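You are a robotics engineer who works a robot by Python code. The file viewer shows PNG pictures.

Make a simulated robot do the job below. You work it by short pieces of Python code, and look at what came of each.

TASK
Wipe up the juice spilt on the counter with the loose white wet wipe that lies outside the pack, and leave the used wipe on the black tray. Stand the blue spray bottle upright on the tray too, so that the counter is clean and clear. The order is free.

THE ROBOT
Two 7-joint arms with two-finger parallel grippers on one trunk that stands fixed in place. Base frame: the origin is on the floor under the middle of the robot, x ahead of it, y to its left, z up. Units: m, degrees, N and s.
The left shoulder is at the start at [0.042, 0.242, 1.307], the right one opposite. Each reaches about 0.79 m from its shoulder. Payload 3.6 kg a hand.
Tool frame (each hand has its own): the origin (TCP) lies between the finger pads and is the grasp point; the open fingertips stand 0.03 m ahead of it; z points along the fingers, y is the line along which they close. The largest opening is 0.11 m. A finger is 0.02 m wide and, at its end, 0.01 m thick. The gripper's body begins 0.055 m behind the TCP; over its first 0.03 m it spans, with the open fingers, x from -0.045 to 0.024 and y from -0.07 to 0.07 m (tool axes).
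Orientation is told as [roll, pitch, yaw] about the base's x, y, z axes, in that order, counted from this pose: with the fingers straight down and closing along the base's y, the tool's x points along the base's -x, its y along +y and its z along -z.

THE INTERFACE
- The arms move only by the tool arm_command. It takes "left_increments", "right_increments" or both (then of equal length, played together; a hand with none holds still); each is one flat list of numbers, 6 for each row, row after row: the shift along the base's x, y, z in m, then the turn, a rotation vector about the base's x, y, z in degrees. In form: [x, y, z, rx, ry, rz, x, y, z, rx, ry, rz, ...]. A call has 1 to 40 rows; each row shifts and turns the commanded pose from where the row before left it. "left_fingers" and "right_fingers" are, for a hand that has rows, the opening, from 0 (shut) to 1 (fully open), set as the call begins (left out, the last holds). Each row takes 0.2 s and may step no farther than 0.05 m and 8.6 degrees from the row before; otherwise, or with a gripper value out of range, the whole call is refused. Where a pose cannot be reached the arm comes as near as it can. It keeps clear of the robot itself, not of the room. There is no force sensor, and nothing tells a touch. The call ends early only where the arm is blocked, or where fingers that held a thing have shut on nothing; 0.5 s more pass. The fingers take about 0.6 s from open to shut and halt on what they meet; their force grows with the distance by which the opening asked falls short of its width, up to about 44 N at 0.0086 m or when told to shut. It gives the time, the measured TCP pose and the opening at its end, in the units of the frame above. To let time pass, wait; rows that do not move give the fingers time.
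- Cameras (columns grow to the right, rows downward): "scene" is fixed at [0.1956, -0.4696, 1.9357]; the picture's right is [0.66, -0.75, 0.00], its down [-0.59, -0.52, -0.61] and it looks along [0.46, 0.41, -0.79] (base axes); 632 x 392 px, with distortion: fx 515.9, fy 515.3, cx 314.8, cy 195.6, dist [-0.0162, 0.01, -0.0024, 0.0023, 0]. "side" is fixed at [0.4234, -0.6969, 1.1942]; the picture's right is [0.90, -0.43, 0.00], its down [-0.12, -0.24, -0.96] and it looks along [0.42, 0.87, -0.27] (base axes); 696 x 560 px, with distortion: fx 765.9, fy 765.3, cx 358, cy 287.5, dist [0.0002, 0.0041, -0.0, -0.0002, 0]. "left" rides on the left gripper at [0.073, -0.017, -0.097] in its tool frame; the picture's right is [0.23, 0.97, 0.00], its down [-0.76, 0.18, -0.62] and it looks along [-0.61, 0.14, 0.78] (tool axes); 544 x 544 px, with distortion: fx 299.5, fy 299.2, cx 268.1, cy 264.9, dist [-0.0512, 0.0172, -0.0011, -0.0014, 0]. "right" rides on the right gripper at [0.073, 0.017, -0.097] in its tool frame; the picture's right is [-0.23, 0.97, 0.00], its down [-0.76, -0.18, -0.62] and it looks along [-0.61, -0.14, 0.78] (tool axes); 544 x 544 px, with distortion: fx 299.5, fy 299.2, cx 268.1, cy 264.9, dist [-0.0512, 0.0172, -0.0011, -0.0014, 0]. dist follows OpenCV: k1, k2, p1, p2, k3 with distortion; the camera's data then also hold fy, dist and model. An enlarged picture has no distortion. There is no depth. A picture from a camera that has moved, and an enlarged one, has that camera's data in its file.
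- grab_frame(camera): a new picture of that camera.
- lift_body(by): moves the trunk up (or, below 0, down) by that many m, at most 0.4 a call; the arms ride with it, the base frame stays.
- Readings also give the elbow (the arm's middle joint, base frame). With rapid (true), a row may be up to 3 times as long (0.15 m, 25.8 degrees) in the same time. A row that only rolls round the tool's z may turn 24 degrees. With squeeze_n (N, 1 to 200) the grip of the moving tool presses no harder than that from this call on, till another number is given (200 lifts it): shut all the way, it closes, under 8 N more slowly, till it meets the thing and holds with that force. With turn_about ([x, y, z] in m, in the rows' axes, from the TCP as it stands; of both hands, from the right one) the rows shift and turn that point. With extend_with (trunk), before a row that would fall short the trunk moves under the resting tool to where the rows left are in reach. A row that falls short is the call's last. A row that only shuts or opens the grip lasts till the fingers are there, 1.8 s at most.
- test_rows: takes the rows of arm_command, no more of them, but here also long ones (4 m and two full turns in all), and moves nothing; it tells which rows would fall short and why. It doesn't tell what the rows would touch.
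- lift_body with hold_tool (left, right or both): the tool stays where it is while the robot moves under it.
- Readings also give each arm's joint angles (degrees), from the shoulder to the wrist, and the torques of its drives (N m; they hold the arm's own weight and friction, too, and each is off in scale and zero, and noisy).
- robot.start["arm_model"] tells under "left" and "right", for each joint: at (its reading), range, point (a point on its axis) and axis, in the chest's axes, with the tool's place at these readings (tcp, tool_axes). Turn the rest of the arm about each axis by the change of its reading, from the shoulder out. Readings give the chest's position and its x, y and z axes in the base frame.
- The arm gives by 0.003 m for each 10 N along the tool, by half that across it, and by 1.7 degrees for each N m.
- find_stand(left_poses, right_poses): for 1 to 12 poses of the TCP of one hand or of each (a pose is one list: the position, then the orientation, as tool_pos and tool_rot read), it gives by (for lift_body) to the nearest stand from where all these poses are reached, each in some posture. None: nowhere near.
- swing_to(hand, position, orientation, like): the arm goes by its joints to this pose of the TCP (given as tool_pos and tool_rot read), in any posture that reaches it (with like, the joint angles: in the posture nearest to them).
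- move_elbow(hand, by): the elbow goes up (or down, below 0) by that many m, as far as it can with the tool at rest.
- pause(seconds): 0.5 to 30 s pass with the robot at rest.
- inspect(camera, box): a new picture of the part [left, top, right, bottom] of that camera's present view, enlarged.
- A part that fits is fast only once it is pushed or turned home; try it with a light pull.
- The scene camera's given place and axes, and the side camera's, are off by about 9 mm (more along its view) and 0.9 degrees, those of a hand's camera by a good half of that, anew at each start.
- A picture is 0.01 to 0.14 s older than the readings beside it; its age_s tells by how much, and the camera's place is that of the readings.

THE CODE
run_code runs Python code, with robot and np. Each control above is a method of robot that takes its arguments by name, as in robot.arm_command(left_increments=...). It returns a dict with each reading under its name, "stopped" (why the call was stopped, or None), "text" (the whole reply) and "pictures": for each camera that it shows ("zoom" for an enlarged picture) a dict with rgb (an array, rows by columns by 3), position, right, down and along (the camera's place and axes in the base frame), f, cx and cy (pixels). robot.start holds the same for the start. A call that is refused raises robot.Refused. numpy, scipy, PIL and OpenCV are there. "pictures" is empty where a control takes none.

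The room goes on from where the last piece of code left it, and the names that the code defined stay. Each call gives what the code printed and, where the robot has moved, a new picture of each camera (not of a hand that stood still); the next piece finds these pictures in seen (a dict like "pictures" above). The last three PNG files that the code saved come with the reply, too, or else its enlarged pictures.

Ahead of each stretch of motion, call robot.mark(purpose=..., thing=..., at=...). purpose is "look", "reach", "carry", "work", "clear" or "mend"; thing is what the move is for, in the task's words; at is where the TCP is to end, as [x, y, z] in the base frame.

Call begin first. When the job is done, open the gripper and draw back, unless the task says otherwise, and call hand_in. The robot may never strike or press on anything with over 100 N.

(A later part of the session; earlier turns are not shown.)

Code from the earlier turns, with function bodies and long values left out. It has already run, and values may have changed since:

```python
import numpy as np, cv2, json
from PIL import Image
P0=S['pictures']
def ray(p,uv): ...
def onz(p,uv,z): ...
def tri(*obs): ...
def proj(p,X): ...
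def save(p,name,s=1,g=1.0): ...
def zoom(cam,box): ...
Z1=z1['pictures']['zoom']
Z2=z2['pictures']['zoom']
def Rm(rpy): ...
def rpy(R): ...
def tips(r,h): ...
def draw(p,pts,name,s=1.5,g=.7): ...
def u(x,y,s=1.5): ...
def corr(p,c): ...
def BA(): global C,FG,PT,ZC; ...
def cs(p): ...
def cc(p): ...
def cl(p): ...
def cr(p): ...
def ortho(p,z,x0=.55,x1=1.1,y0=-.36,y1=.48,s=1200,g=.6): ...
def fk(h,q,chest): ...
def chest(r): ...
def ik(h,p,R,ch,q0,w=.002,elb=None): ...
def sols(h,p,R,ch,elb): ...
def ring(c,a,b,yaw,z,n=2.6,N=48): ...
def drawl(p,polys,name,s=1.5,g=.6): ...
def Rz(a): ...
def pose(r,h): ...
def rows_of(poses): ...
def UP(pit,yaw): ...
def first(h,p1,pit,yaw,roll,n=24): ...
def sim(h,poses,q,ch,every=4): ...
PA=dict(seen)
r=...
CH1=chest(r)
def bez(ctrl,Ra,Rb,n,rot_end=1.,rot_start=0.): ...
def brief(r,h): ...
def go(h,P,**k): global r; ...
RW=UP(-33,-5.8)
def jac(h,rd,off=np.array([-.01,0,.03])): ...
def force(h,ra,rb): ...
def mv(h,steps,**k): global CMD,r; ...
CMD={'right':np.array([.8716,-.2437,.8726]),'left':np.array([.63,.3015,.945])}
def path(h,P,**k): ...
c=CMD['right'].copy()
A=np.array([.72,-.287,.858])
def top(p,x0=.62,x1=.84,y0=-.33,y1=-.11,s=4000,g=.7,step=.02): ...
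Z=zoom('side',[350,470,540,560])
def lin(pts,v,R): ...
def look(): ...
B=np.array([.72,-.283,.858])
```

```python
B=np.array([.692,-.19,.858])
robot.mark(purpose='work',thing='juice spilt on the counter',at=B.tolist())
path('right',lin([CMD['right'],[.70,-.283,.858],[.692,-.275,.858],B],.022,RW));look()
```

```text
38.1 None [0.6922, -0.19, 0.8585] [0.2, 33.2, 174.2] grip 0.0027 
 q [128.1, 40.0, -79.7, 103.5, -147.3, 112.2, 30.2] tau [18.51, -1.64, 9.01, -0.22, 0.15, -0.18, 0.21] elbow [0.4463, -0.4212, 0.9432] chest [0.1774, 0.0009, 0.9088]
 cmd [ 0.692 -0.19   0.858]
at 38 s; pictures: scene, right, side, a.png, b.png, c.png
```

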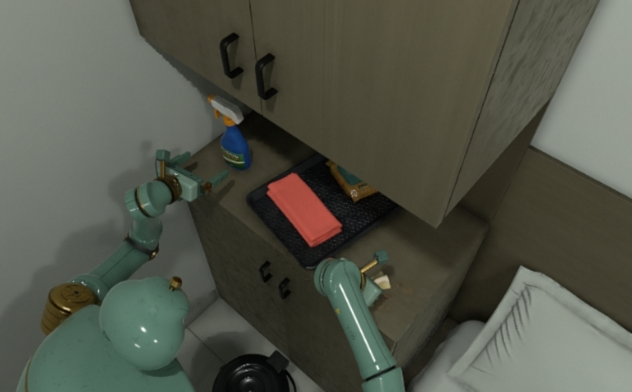

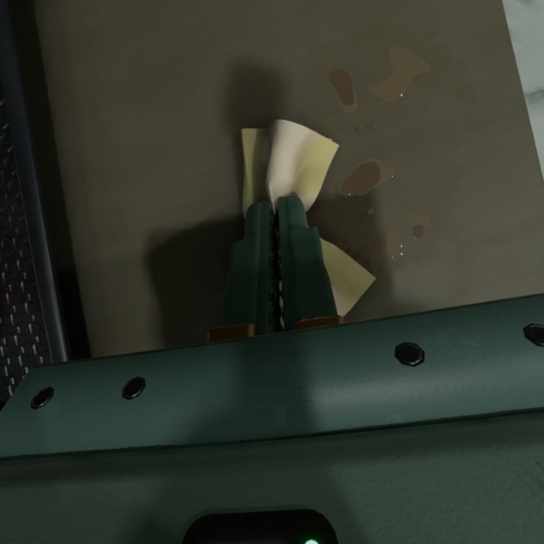

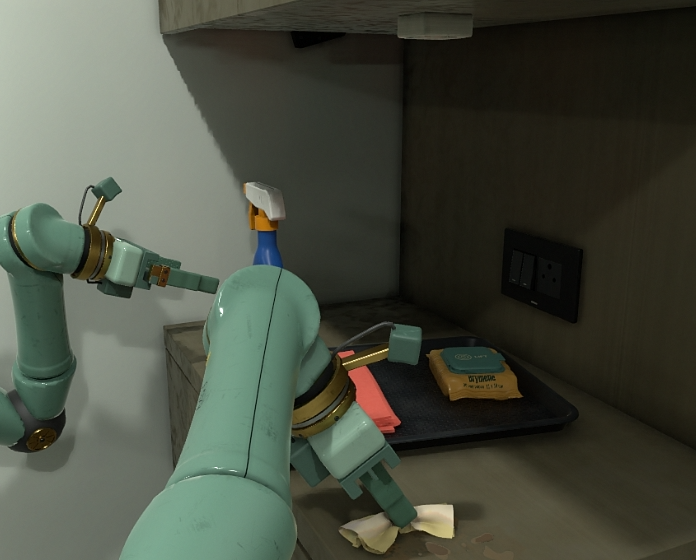

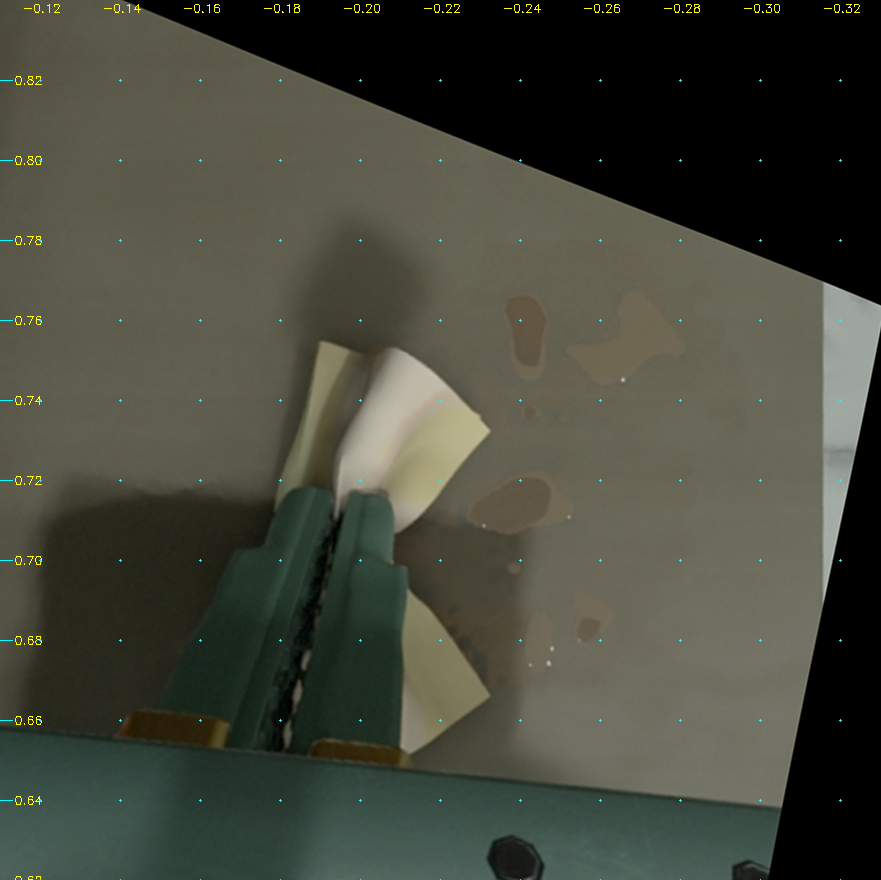

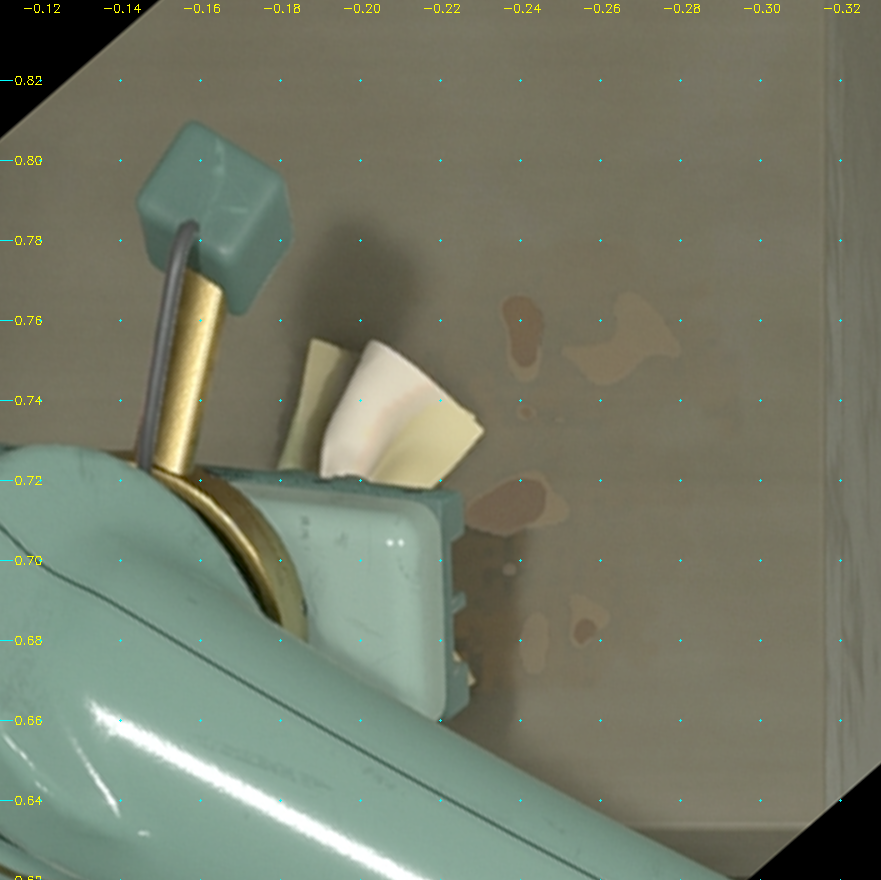

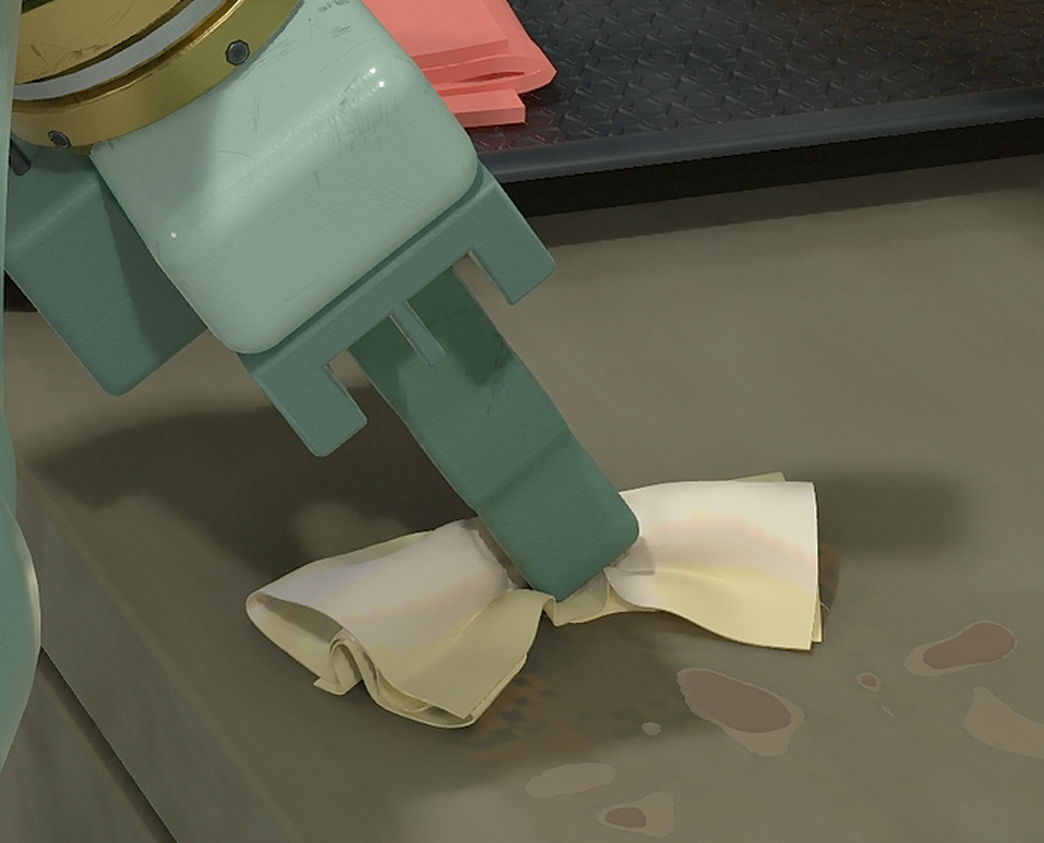

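```python
z=.8577
B=np.array([.706,-.19,z])
robot.mark(purpose='work',thing='juice spilt on the counter',at=B.tolist())
P=lin([CMD['right'],[.735,-.197,z],[.749,-.212,z]],.05,RW)+lin([[.749,-.212,z],[.749,-.275,z]],.022,RW)[1:]+lin([[.749,-.275,z],[.74,-.283,z],[.715,-.283,z],[.706,-.275,z]],.05,RW)[1:]+lin([[.706,-.275,z],[.706,-.225,z]],.023,RW)[1:]+lin([[.706,-.225,z],B],.09,RW)[1:]
print(len(P))
path('right',P);look()
```

```text
41
46.5 None [0.7059, -0.1925, 0.8584] [0.3, 33.2, 174.2] grip 0.0027 
 q [127.7, 38.8, -79.6, 99.9, -147.2, 110.9, 28.6] tau [18.11, -0.99, 9.74, -0.17, 0.12, -0.4, 0.2] elbow [0.4519, -0.4144, 0.9432] chest [0.1774, 0.0008, 0.9088]
 cmd [ 0.706  -0.19    0.8577]
at 47 s; pictures: scene, right, side, a.png, b.png, c.png
```

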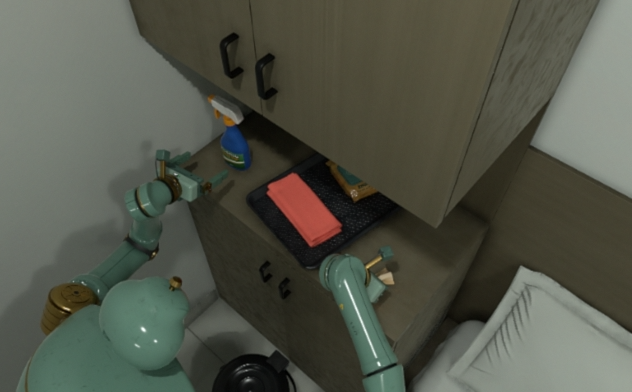

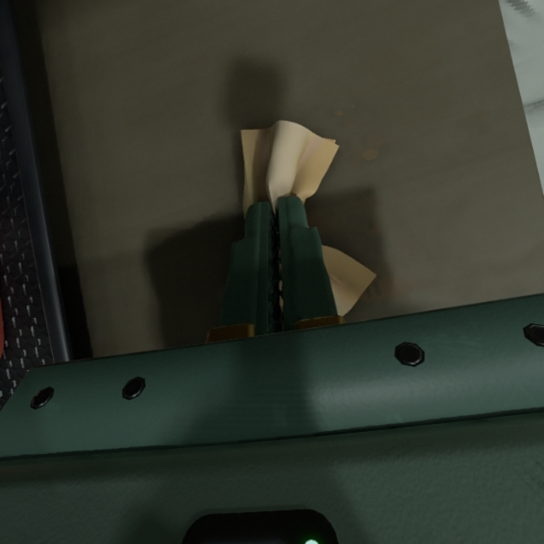

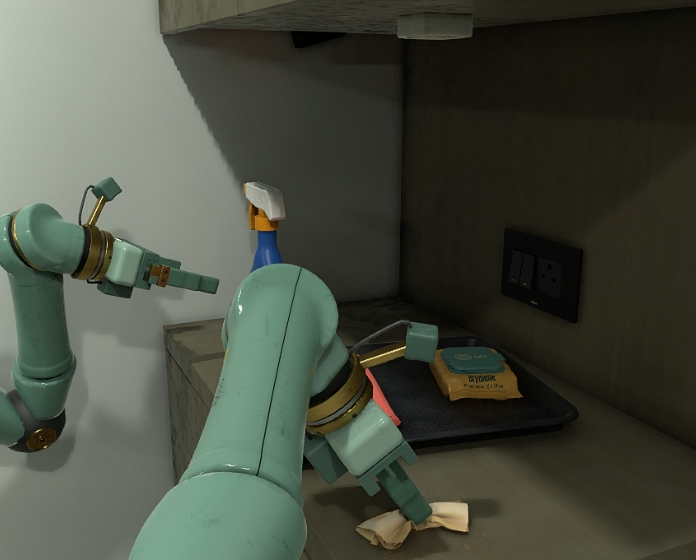

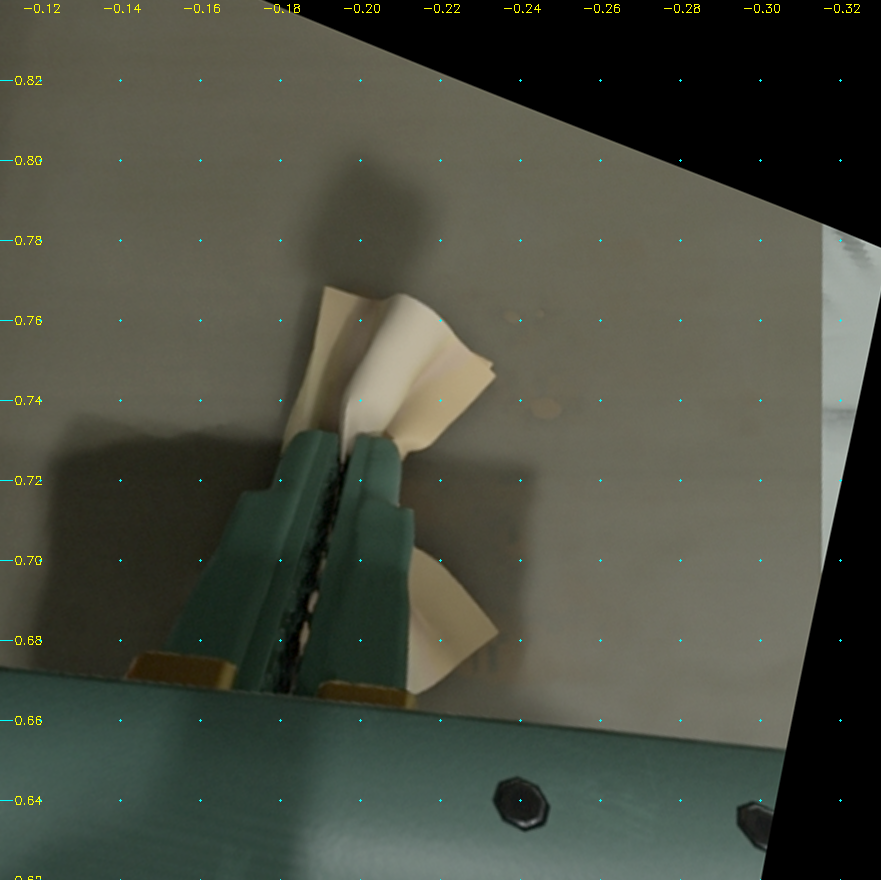

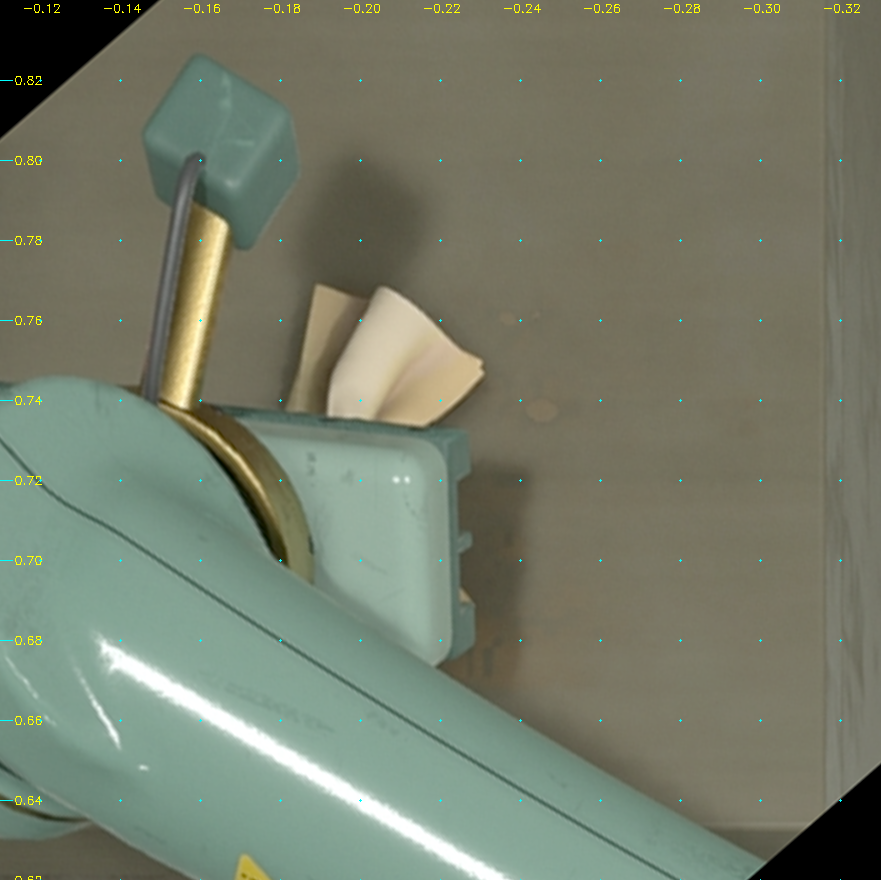

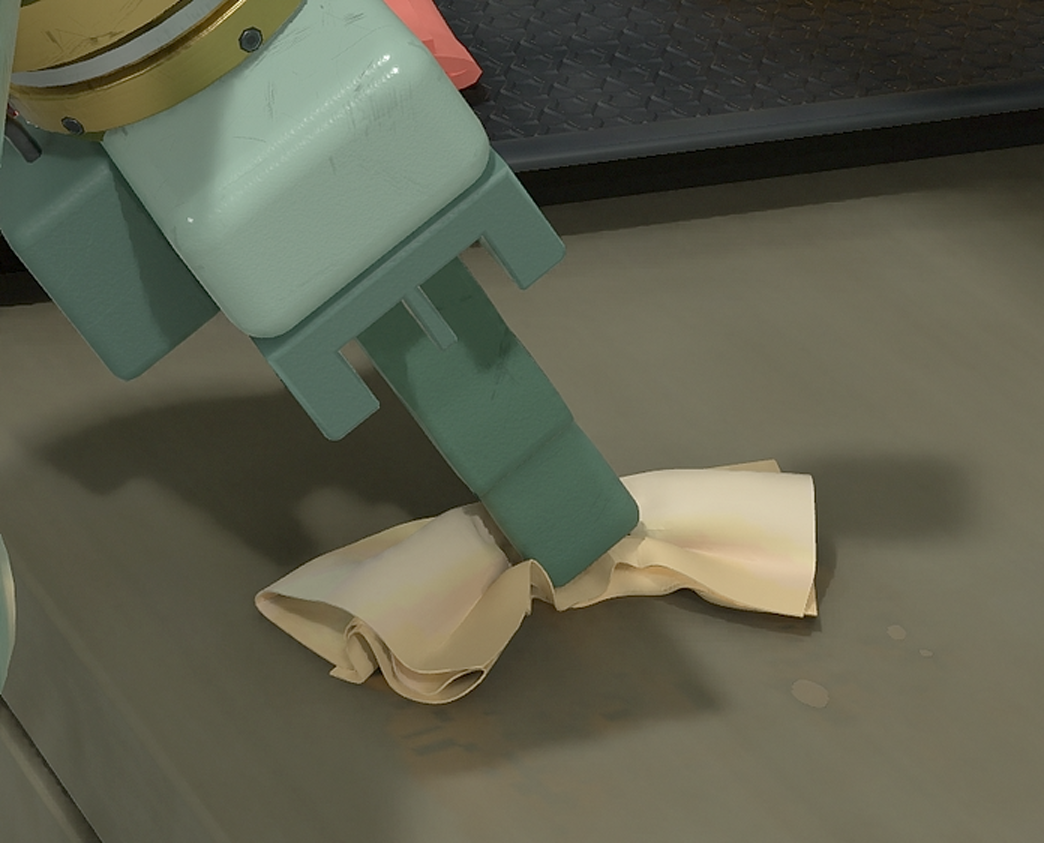

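```python
B=np.array([.732,-.185,z])
robot.mark(purpose='work',thing='juice spilt on the counter',at=B.tolist())
P=lin([CMD['right'],[.685,-.193,z],[.675,-.205,z]],.05,RW)+lin([[.675,-.205,z],[.675,-.25,z]],.023,RW)[1:]+lin([[.675,-.25,z],[.686,-.264,z],[.722,-.268,z],[.732,-.26,z]],.04,RW)[1:]+lin([[.732,-.26,z],B],.023,RW)[1:]
print(len(P))
path('right',P);look()
```

```text
41
54.8 None [0.7323, -0.1859, 0.8588] [0.3, 33.2, 174.2] grip 0.0027 
 q [127.3, 35.4, -79.8, 92.9, -147.0, 108.6, 26.4] tau [19.25, -1.77, 8.67, 0.24, 0.19, -0.07, 0.24] elbow [0.4587, -0.3979, 0.9425] chest [0.1774, 0.0009, 0.9088]
 cmd [ 0.732  -0.185   0.8577]
at 55 s; pictures: scene, right, side, a.png, b.png, c.png
```

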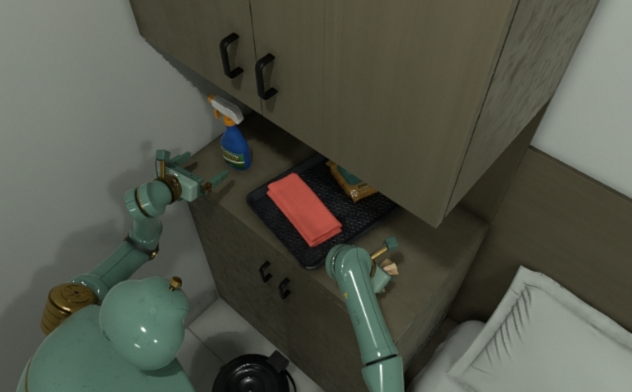

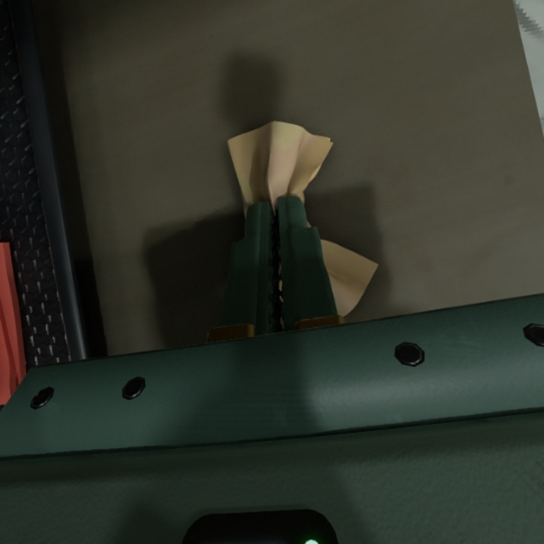

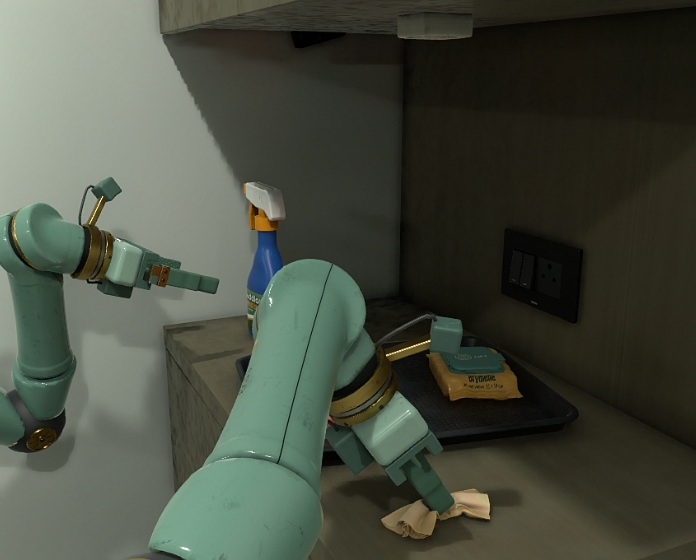

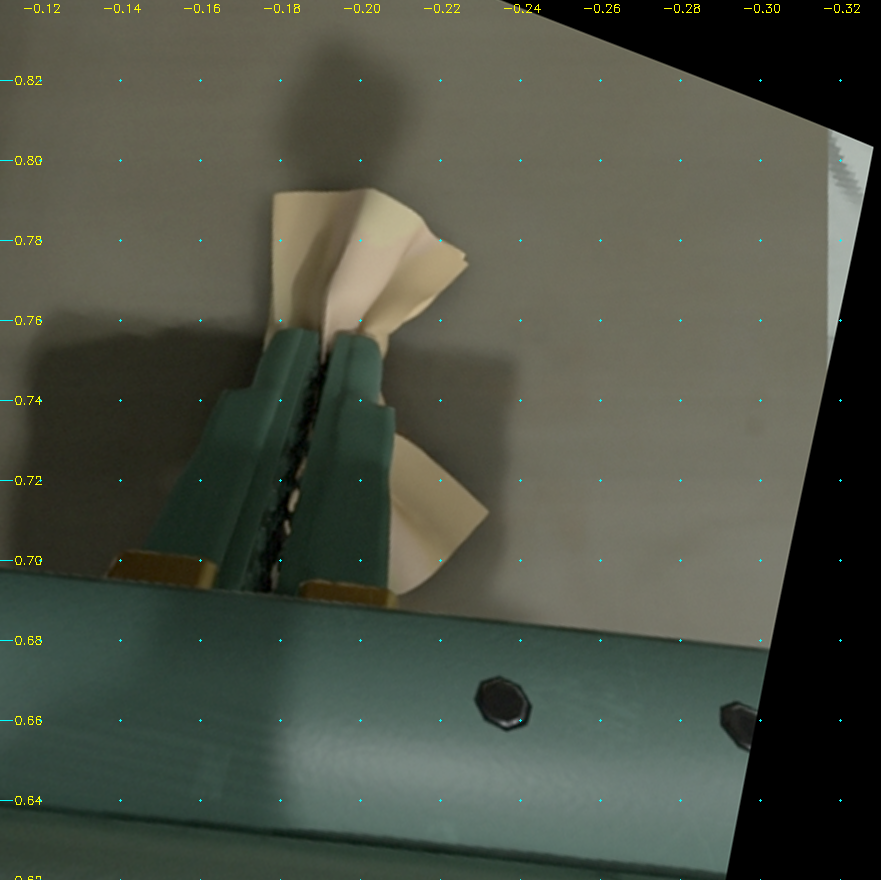

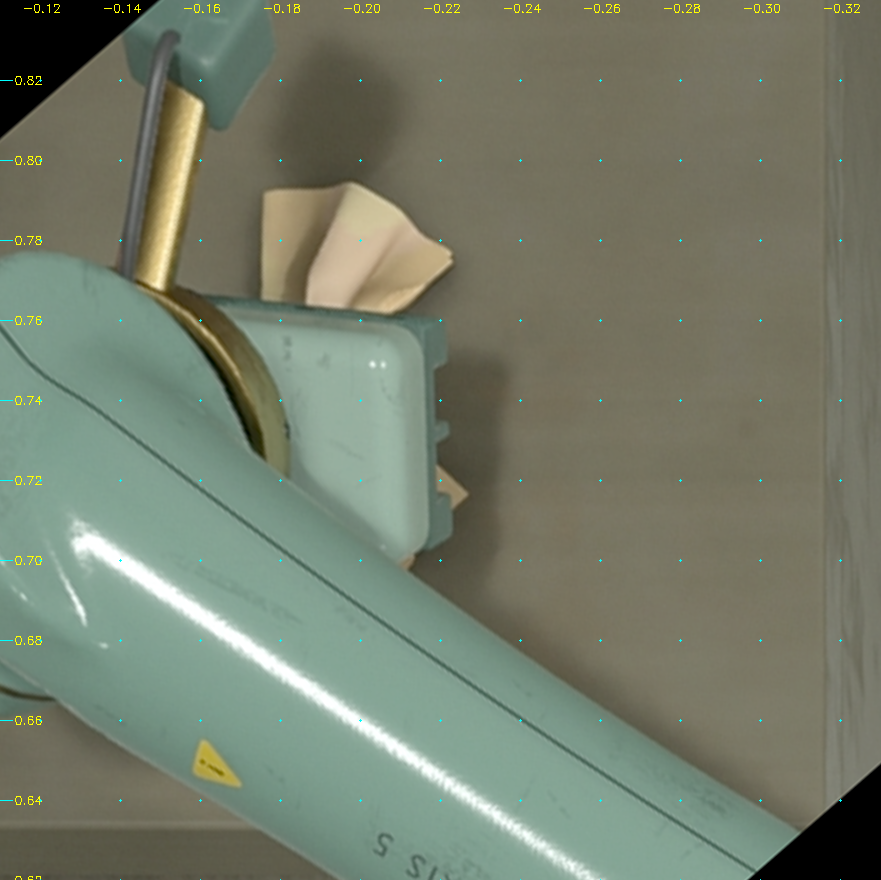

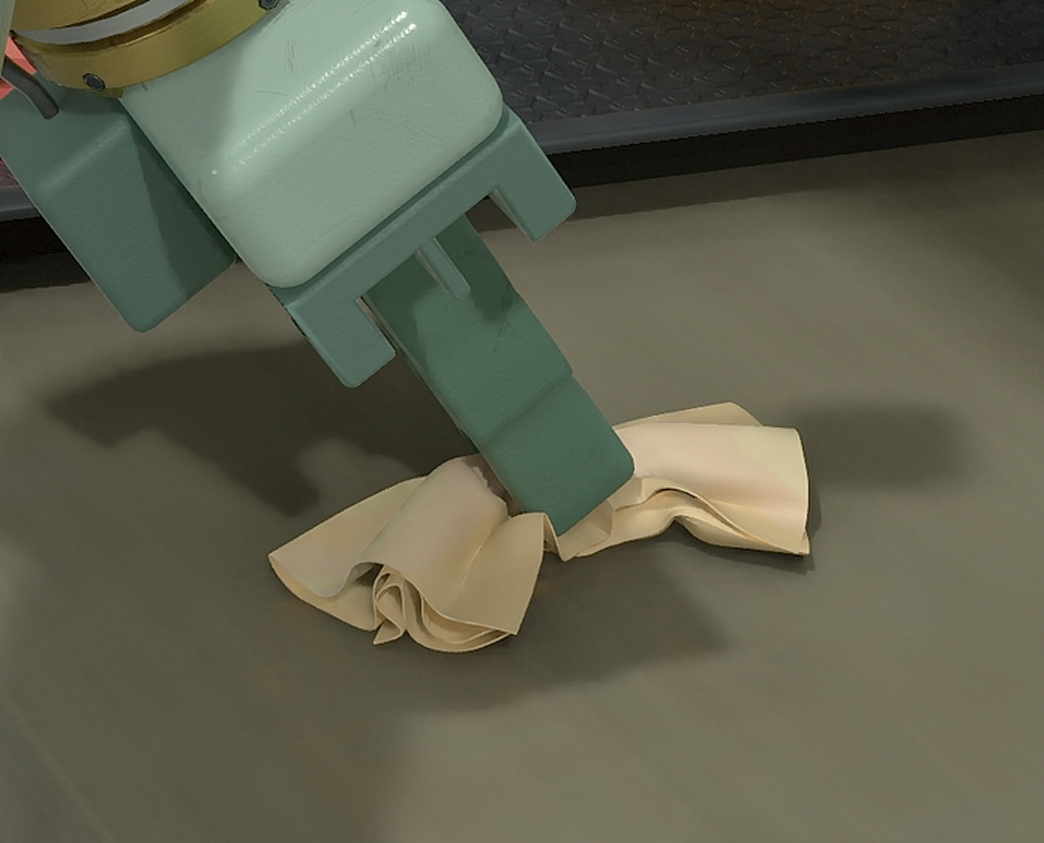

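```python
def over(a,polys,x1,y1,s):
    for P in polys:
        uv=np.stack([(y1-P[:,1])*s,(x1-P[:,0])*s],1)
        cv2.polylines(a,[(uv*16).astype(np.int32)],True,(0,255,0),1,cv2.LINE_AA,4)
    return a
pol=[ring([.855,-.05],.03,.052,-10,ZC+.003,12),ring([.872,.10],.0415,.025,-16,ZC+.003)]
kw=dict(x0=.62,x1=1.05,y0=-.16,y1=.27,s=2200,g=.5)
Zt=zoom('scene',[235,140,420,280])
save(over(ortho(cc(Zt),ZC+.003,**kw),pol,1.05,.27,2200),'a.png')
save(over(ortho(cl(zoom('left',[340,90,544,380])),ZC+.003,**kw),pol,1.05,.27,2200),'b.png')
save(over(ortho(cr(PA['right']),ZC+.003,**kw),pol,1.05,.27,2200),'c.png')
```

```text
at 55 s; pictures: a.png, b.png, c.png
```

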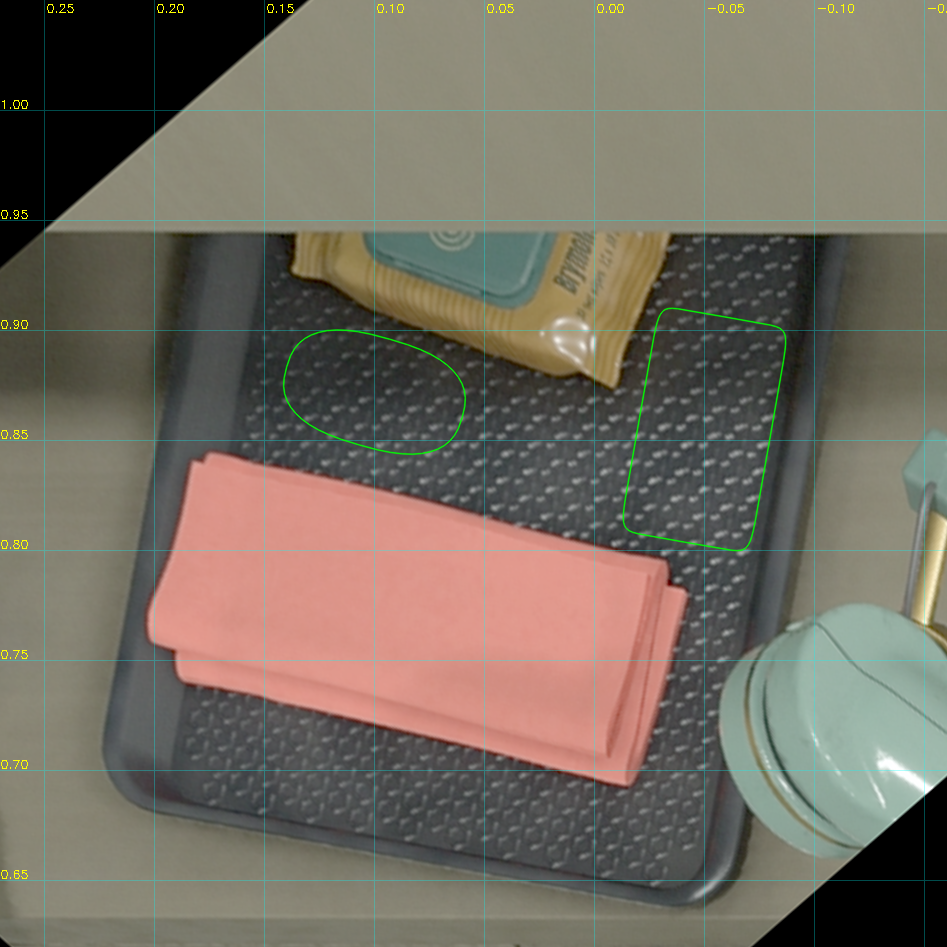

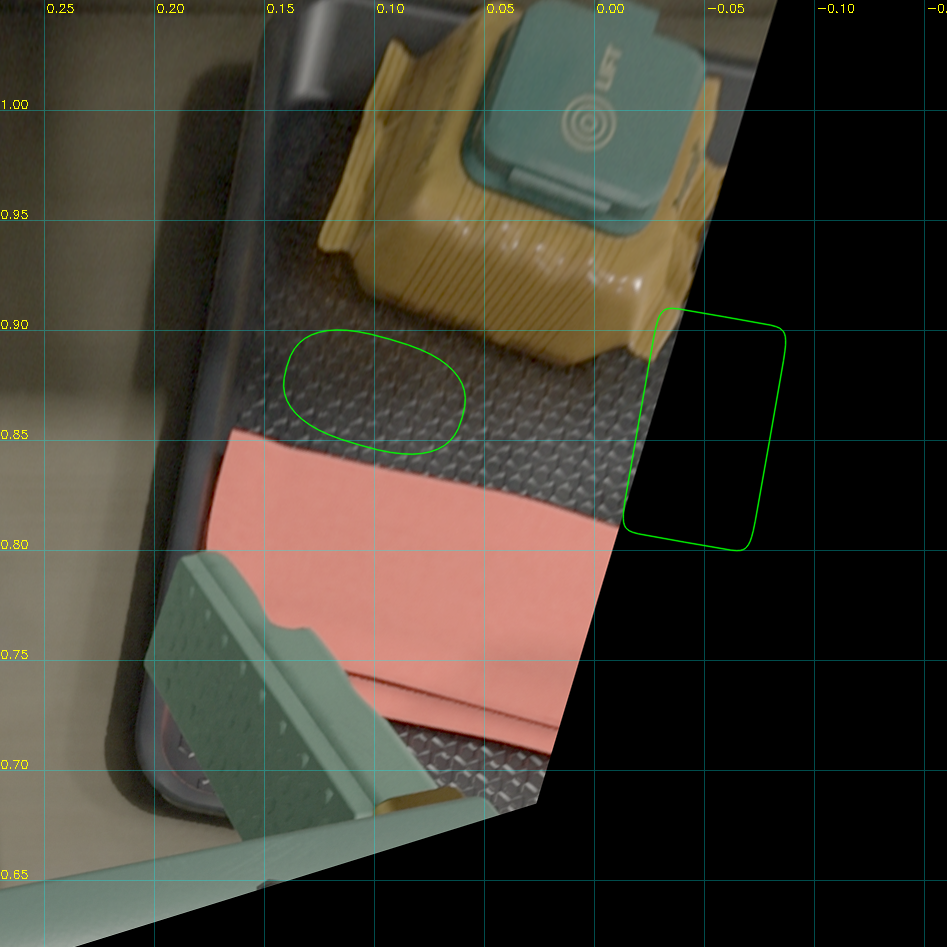

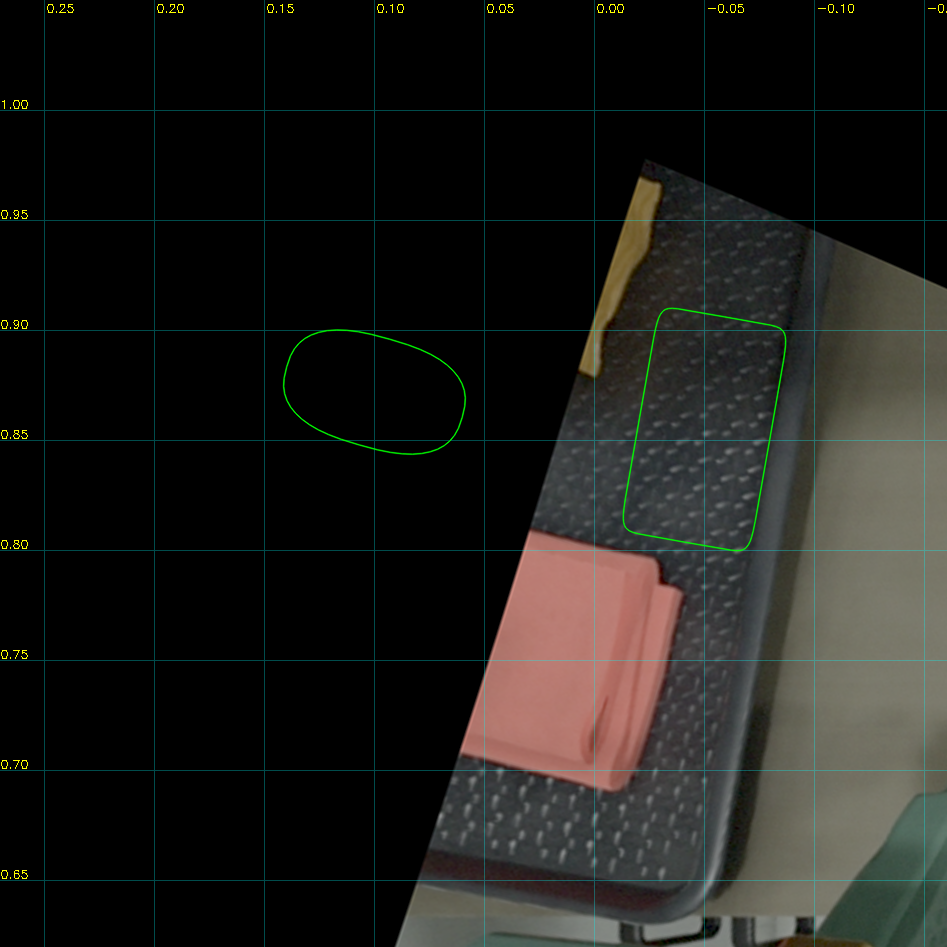

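```python
RW2=UP(-44,-11)
c=CMD['right'].copy();A=np.array([.849,-.042,.895])
P=bez([c,c+[0,.005,.085],A+[-.02,-.03,.045],A],RW,RW2,10,rot_start=.15)
sim('right',P,r['right_joint angles'],CH1,5)
robot.mark(purpose='carry',thing='used wipe',at=[.849,-.042,.864])
path('right',P)
save(top(cc(zoom('scene',[345,240,450,350]))),'a.png')
save(zoom('side',[330,430,560,560]),'b.png',1.5,.7)
save(zoom('side',[400,330,600,470]),'c.png',1.5,.6)
```

```text
0 [ 127.   35.  -80.   93. -147.  108.   27.] 0.0 [ 0.46 -0.4   0.94]
   5 [ 134.   19.  -80.   71. -148.  108.   23.] 0.0 [ 0.49 -0.31  0.98]
   10 [ 130.   -4.  -80.   38. -153.   93.   27.] 0.0 [ 0.5  -0.19  0.96]
57.3 None [0.8494, -0.042, 0.8952] [-0.1, 44.1, 169.2] grip 0.0027 
 q [132.8, -4.4, -88.4, 37.6, -143.7, 88.7, 29.2] tau [26.12, 0.41, 7.0, -0.47, -0.52, -0.78, 0.11] elbow [0.4907, -0.1875, 0.9755] chest [0.1776, 0.0008, 0.9089]
 cmd [ 0.849 -0.042  0.895]
at 57 s; pictures: scene, right, side, a.png, b.png, c.png
```

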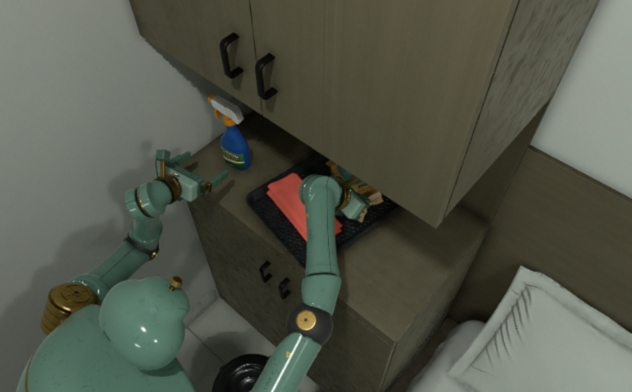

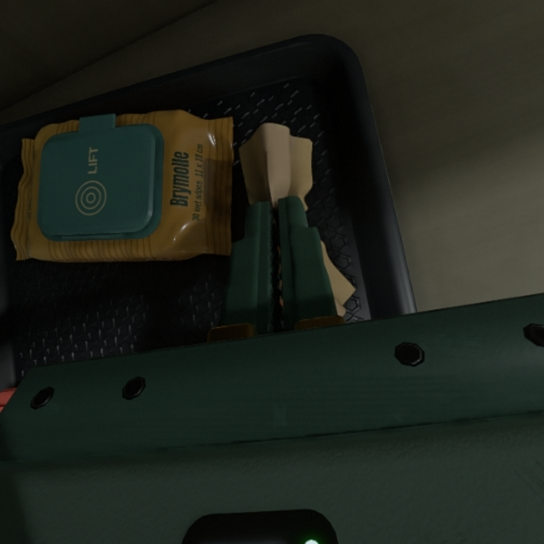

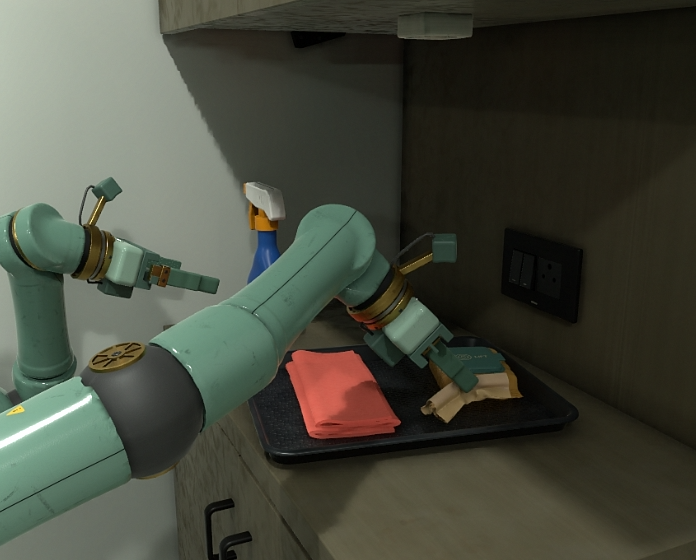

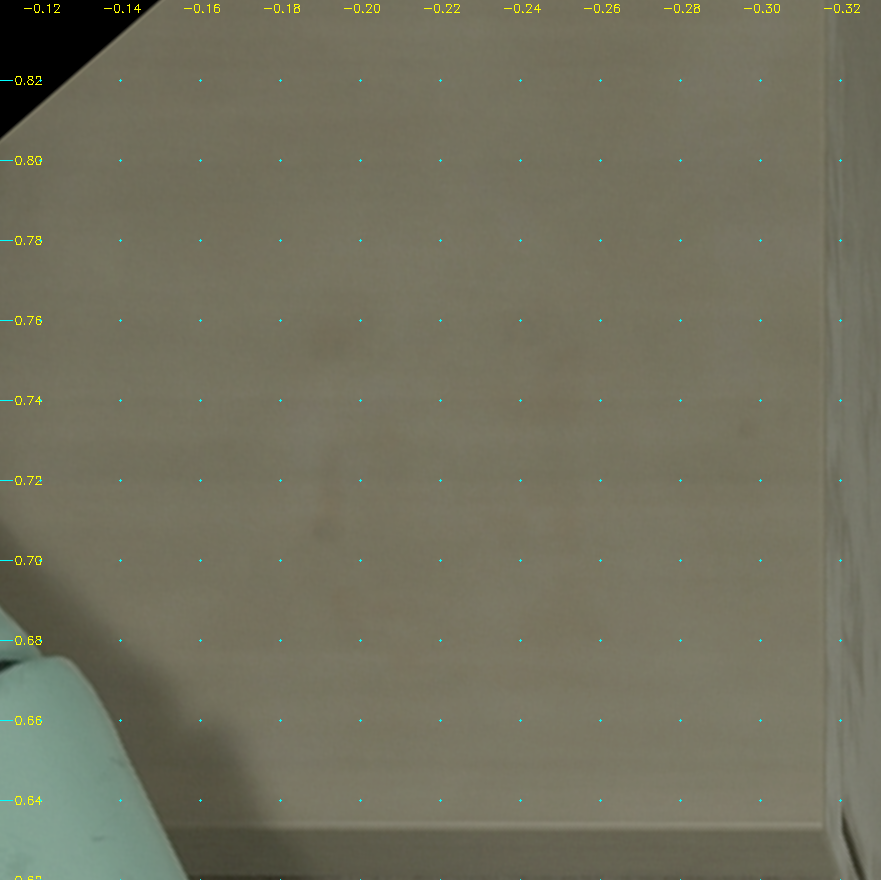

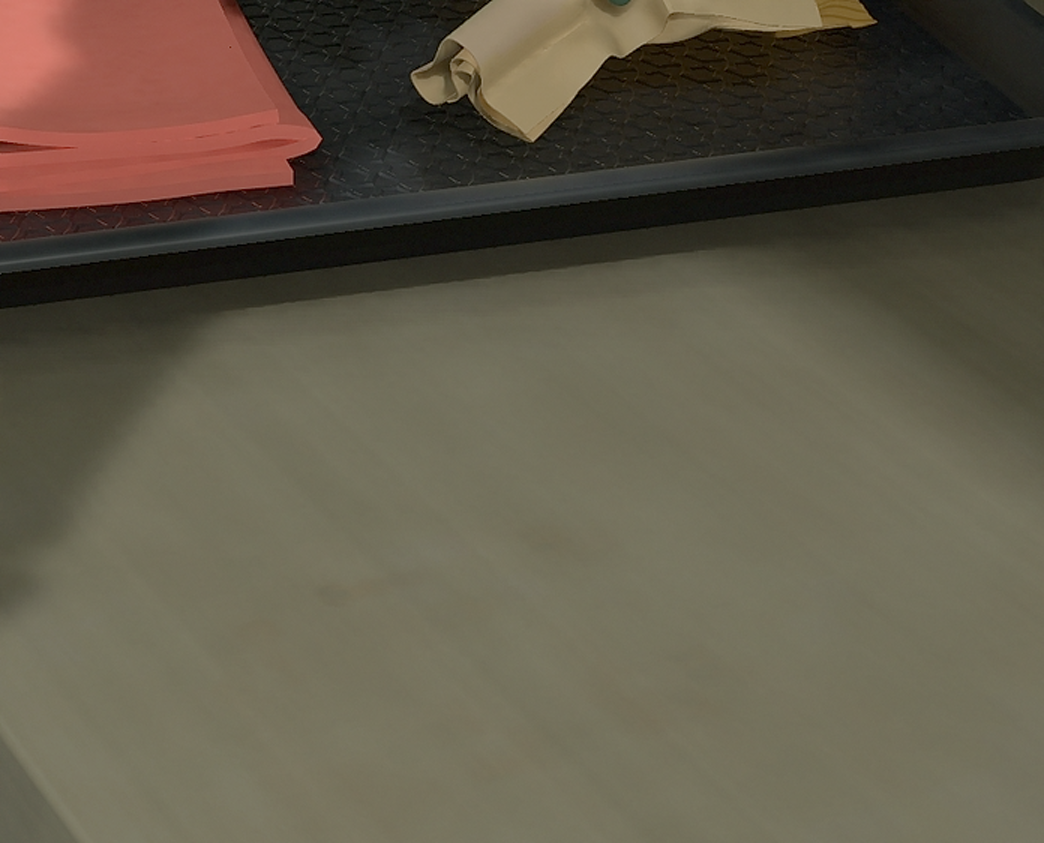

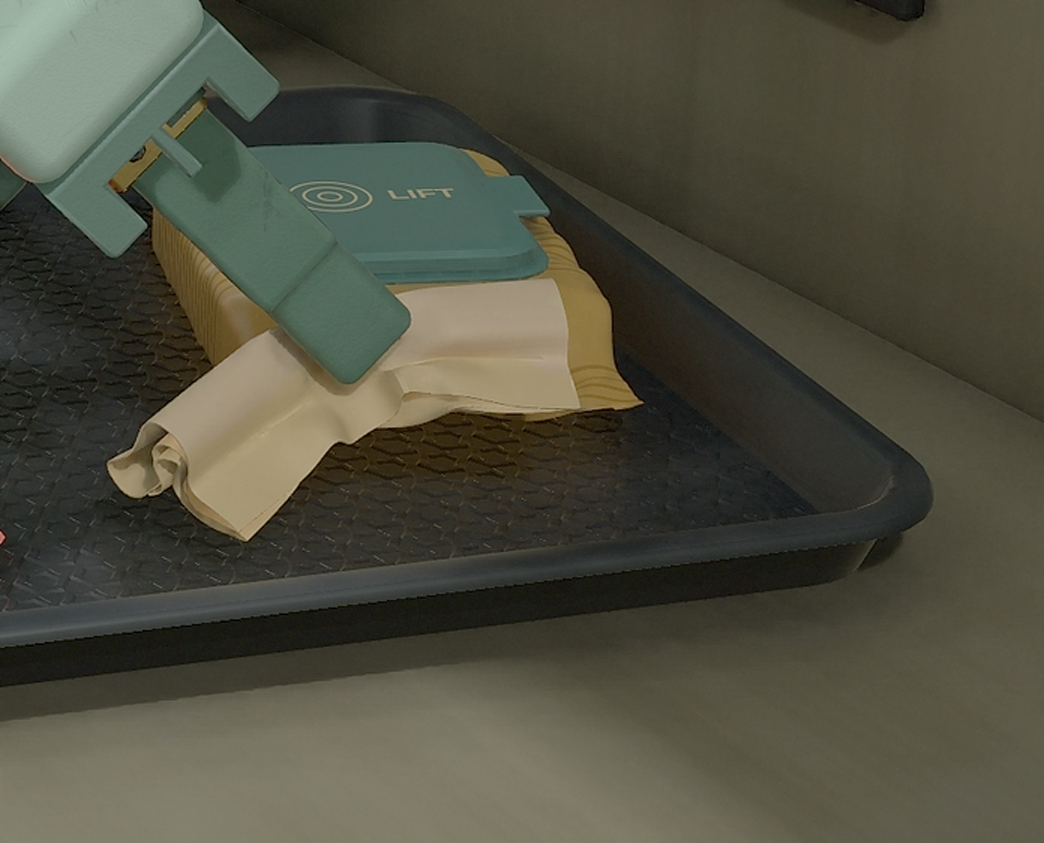

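```python
N1=zoom('side',[400,440,696,560]);N2=zoom('scene',[360,210,490,330])
def chroma(p):
    a=cv2.GaussianBlur(p['rgb'].astype(np.float32),(0,0),1.5)+1
    return np.log(a[...,0]/a[...,2]),np.log(a.mean(2))
for nm,A_,B_,cf in(('a.png',Z1,N1,cs),('b.png',Z2,N2,cc)):
    ca,la=chroma(A_);cb,lb=chroma(B_);d=cb-ca
    for pt in [(.73,-.24),(.755,-.193),(.708,-.191),(.69,-.205),(.685,-.25),(.733,-.297),(.78,-.24),(.80,-.28),(.80,-.16)]:
        uu,vv=proj(cf(A_),[*pt,ZC])[0].round().astype(int)
        if 0<=vv<d.shape[0] and 0<=uu<d.shape[1]: print(nm,pt,A_['rgb'][vv-2:vv+3,max(uu-2,0):uu+3].mean((0,1)).round(1),B_['rgb'][vv-2:vv+3,max(uu-2,0):uu+3].mean((0,1)).round(1),round(float(ca[vv,uu]),3),round(float(cb[vv,uu]),3))
    m=np.median(cb)
    im=np.hstack([np.clip((ca-m)*1500+110,0,255),np.clip((cb-m)*1500+110,0,255)]).astype(np.uint8)
    Image.fromarray(im).save(nm)
```

```text
a.png (0.73, -0.24) [133.   96.1  51.8] [85.6 81.8 62.5] 0.928 0.31
a.png (0.755, -0.193) [90.3 85.9 64.7] [79.5 74.8 54.9] 0.328 0.365
a.png (0.708, -0.191) [92.5 88.  67.4] [78.4 74.4 55.3] 0.314 0.345
a.png (0.685, -0.25) [95.3 91.3 68.4] [86.3 81.  60.3] 0.329 0.354
a.png (0.78, -0.24) [94.8 91.2 71.1] [84.9 81.5 63. ] 0.284 0.293
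a.png (0.8, -0.28) [91.7 87.8 69.2] [82.1 79.  60.9] 0.278 0.295
a.png (0.8, -0.16) [88.2 85.  64.7] [79.7 76.4 58.1] 0.305 0.311
b.png (0.73, -0.24) [125.4  88.6  45.3] [87.2 83.  65. ] 1.003 0.29
b.png (0.755, -0.193) [85.9 81.6 63. ] [81.7 76.1 57.4] 0.306 0.349
b.png (0.708, -0.191) [89.  84.7 66.2] [81.1 76.1 58.4] 0.291 0.323
b.png (0.69, -0.205) [88.9 85.  66. ] [86.  81.1 62.2] 0.296 0.321
b.png (0.685, -0.25) [91.4 87.8 68.8] [87.8 82.4 63.2] 0.281 0.324
b.png (0.733, -0.297) [89.2 85.6 66.1] [82.4 77.9 59.9] 0.296 0.313
b.png (0.78, -0.24) [89.8 86.9 68.6] [86.2 83.6 65.3] 0.267 0.273
b.png (0.8, -0.28) [86.8 83.6 66.5] [83.6 80.4 63.5] 0.263 0.272
b.png (0.8, -0.16) [83.3 80.  61.9] [80.3 77.4 59.7] 0.293 0.292
at 57 s; pictures: a.png, b.png
```

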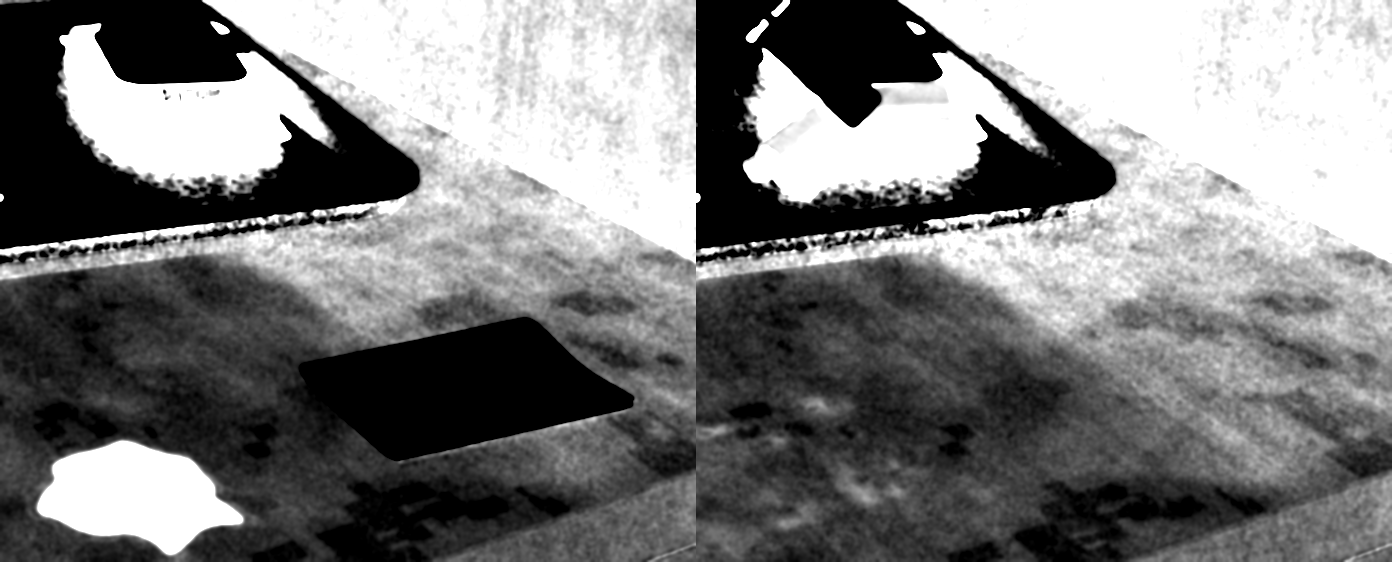

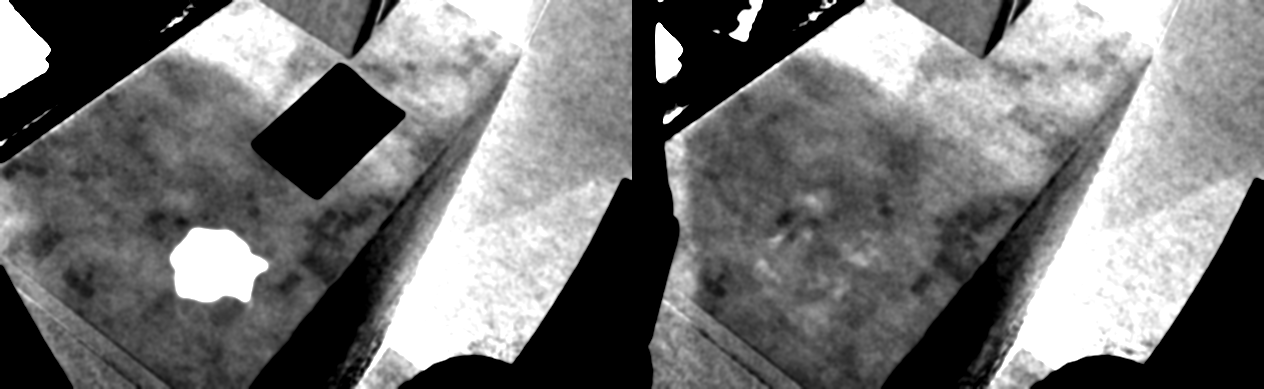

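```python
def flat(p,x0=.645,x1=.82,y0=-.31,y1=-.14,s=2000):
    ys=np.arange(y1,y0,-1/s);xs=np.arange(x1,x0,-1/s);X,Y=np.meshgrid(xs,ys,indexing='ij')
    uv=proj(p,np.stack([X.ravel(),Y.ravel(),np.full(X.size,ZC)],1)).reshape(*X.shape,2).astype(np.float32)
    return cv2.GaussianBlur(cv2.remap(p['rgb'].astype(np.float32),uv[...,0],uv[...,1],cv2.INTER_LINEAR),(0,0),3)+1,X,Y
a,X,Y=flat(cc(Z2));b,_,_=flat(cc(N2))
ca=np.log(a[...,0]/a[...,1]);cb=np.log(b[...,0]/b[...,1])
sp=cv2.dilate((ca>.08).astype(np.uint8),np.ones((9,9)))>0
ref=(X>.80)|(Y>-.155)
off=np.median((cb-ca)[ref]);base=np.where(sp,np.median(ca[~sp]),ca)
d0=ca-base;d1=cb-base-off
print('orig peak',d0.max(),'sum',d0.sum(),'now peak',d1.max(),'sum',d1.sum(),'ratio',d1.sum()/d0.sum(),'noise',d1[ref].std())
dl=np.log(b.mean(2)/np.where(sp,np.median(a.mean(2)[~sp]),a.mean(2)));dl-=np.median(dl)
Image.fromarray(cv2.resize(np.hstack([np.clip(d1*5000+60,0,255),np.clip(dl*1500+128,0,255)]).astype(np.uint8),None,fx=2,fy=2)).save('a.png')
```

```text
orig peak 0.30908456 sum 3257.0754 now peak 0.03149033 sum 123.24333 ratio 0.03783865 noise 0.014768709
at 57 s; pictures: a.png
```

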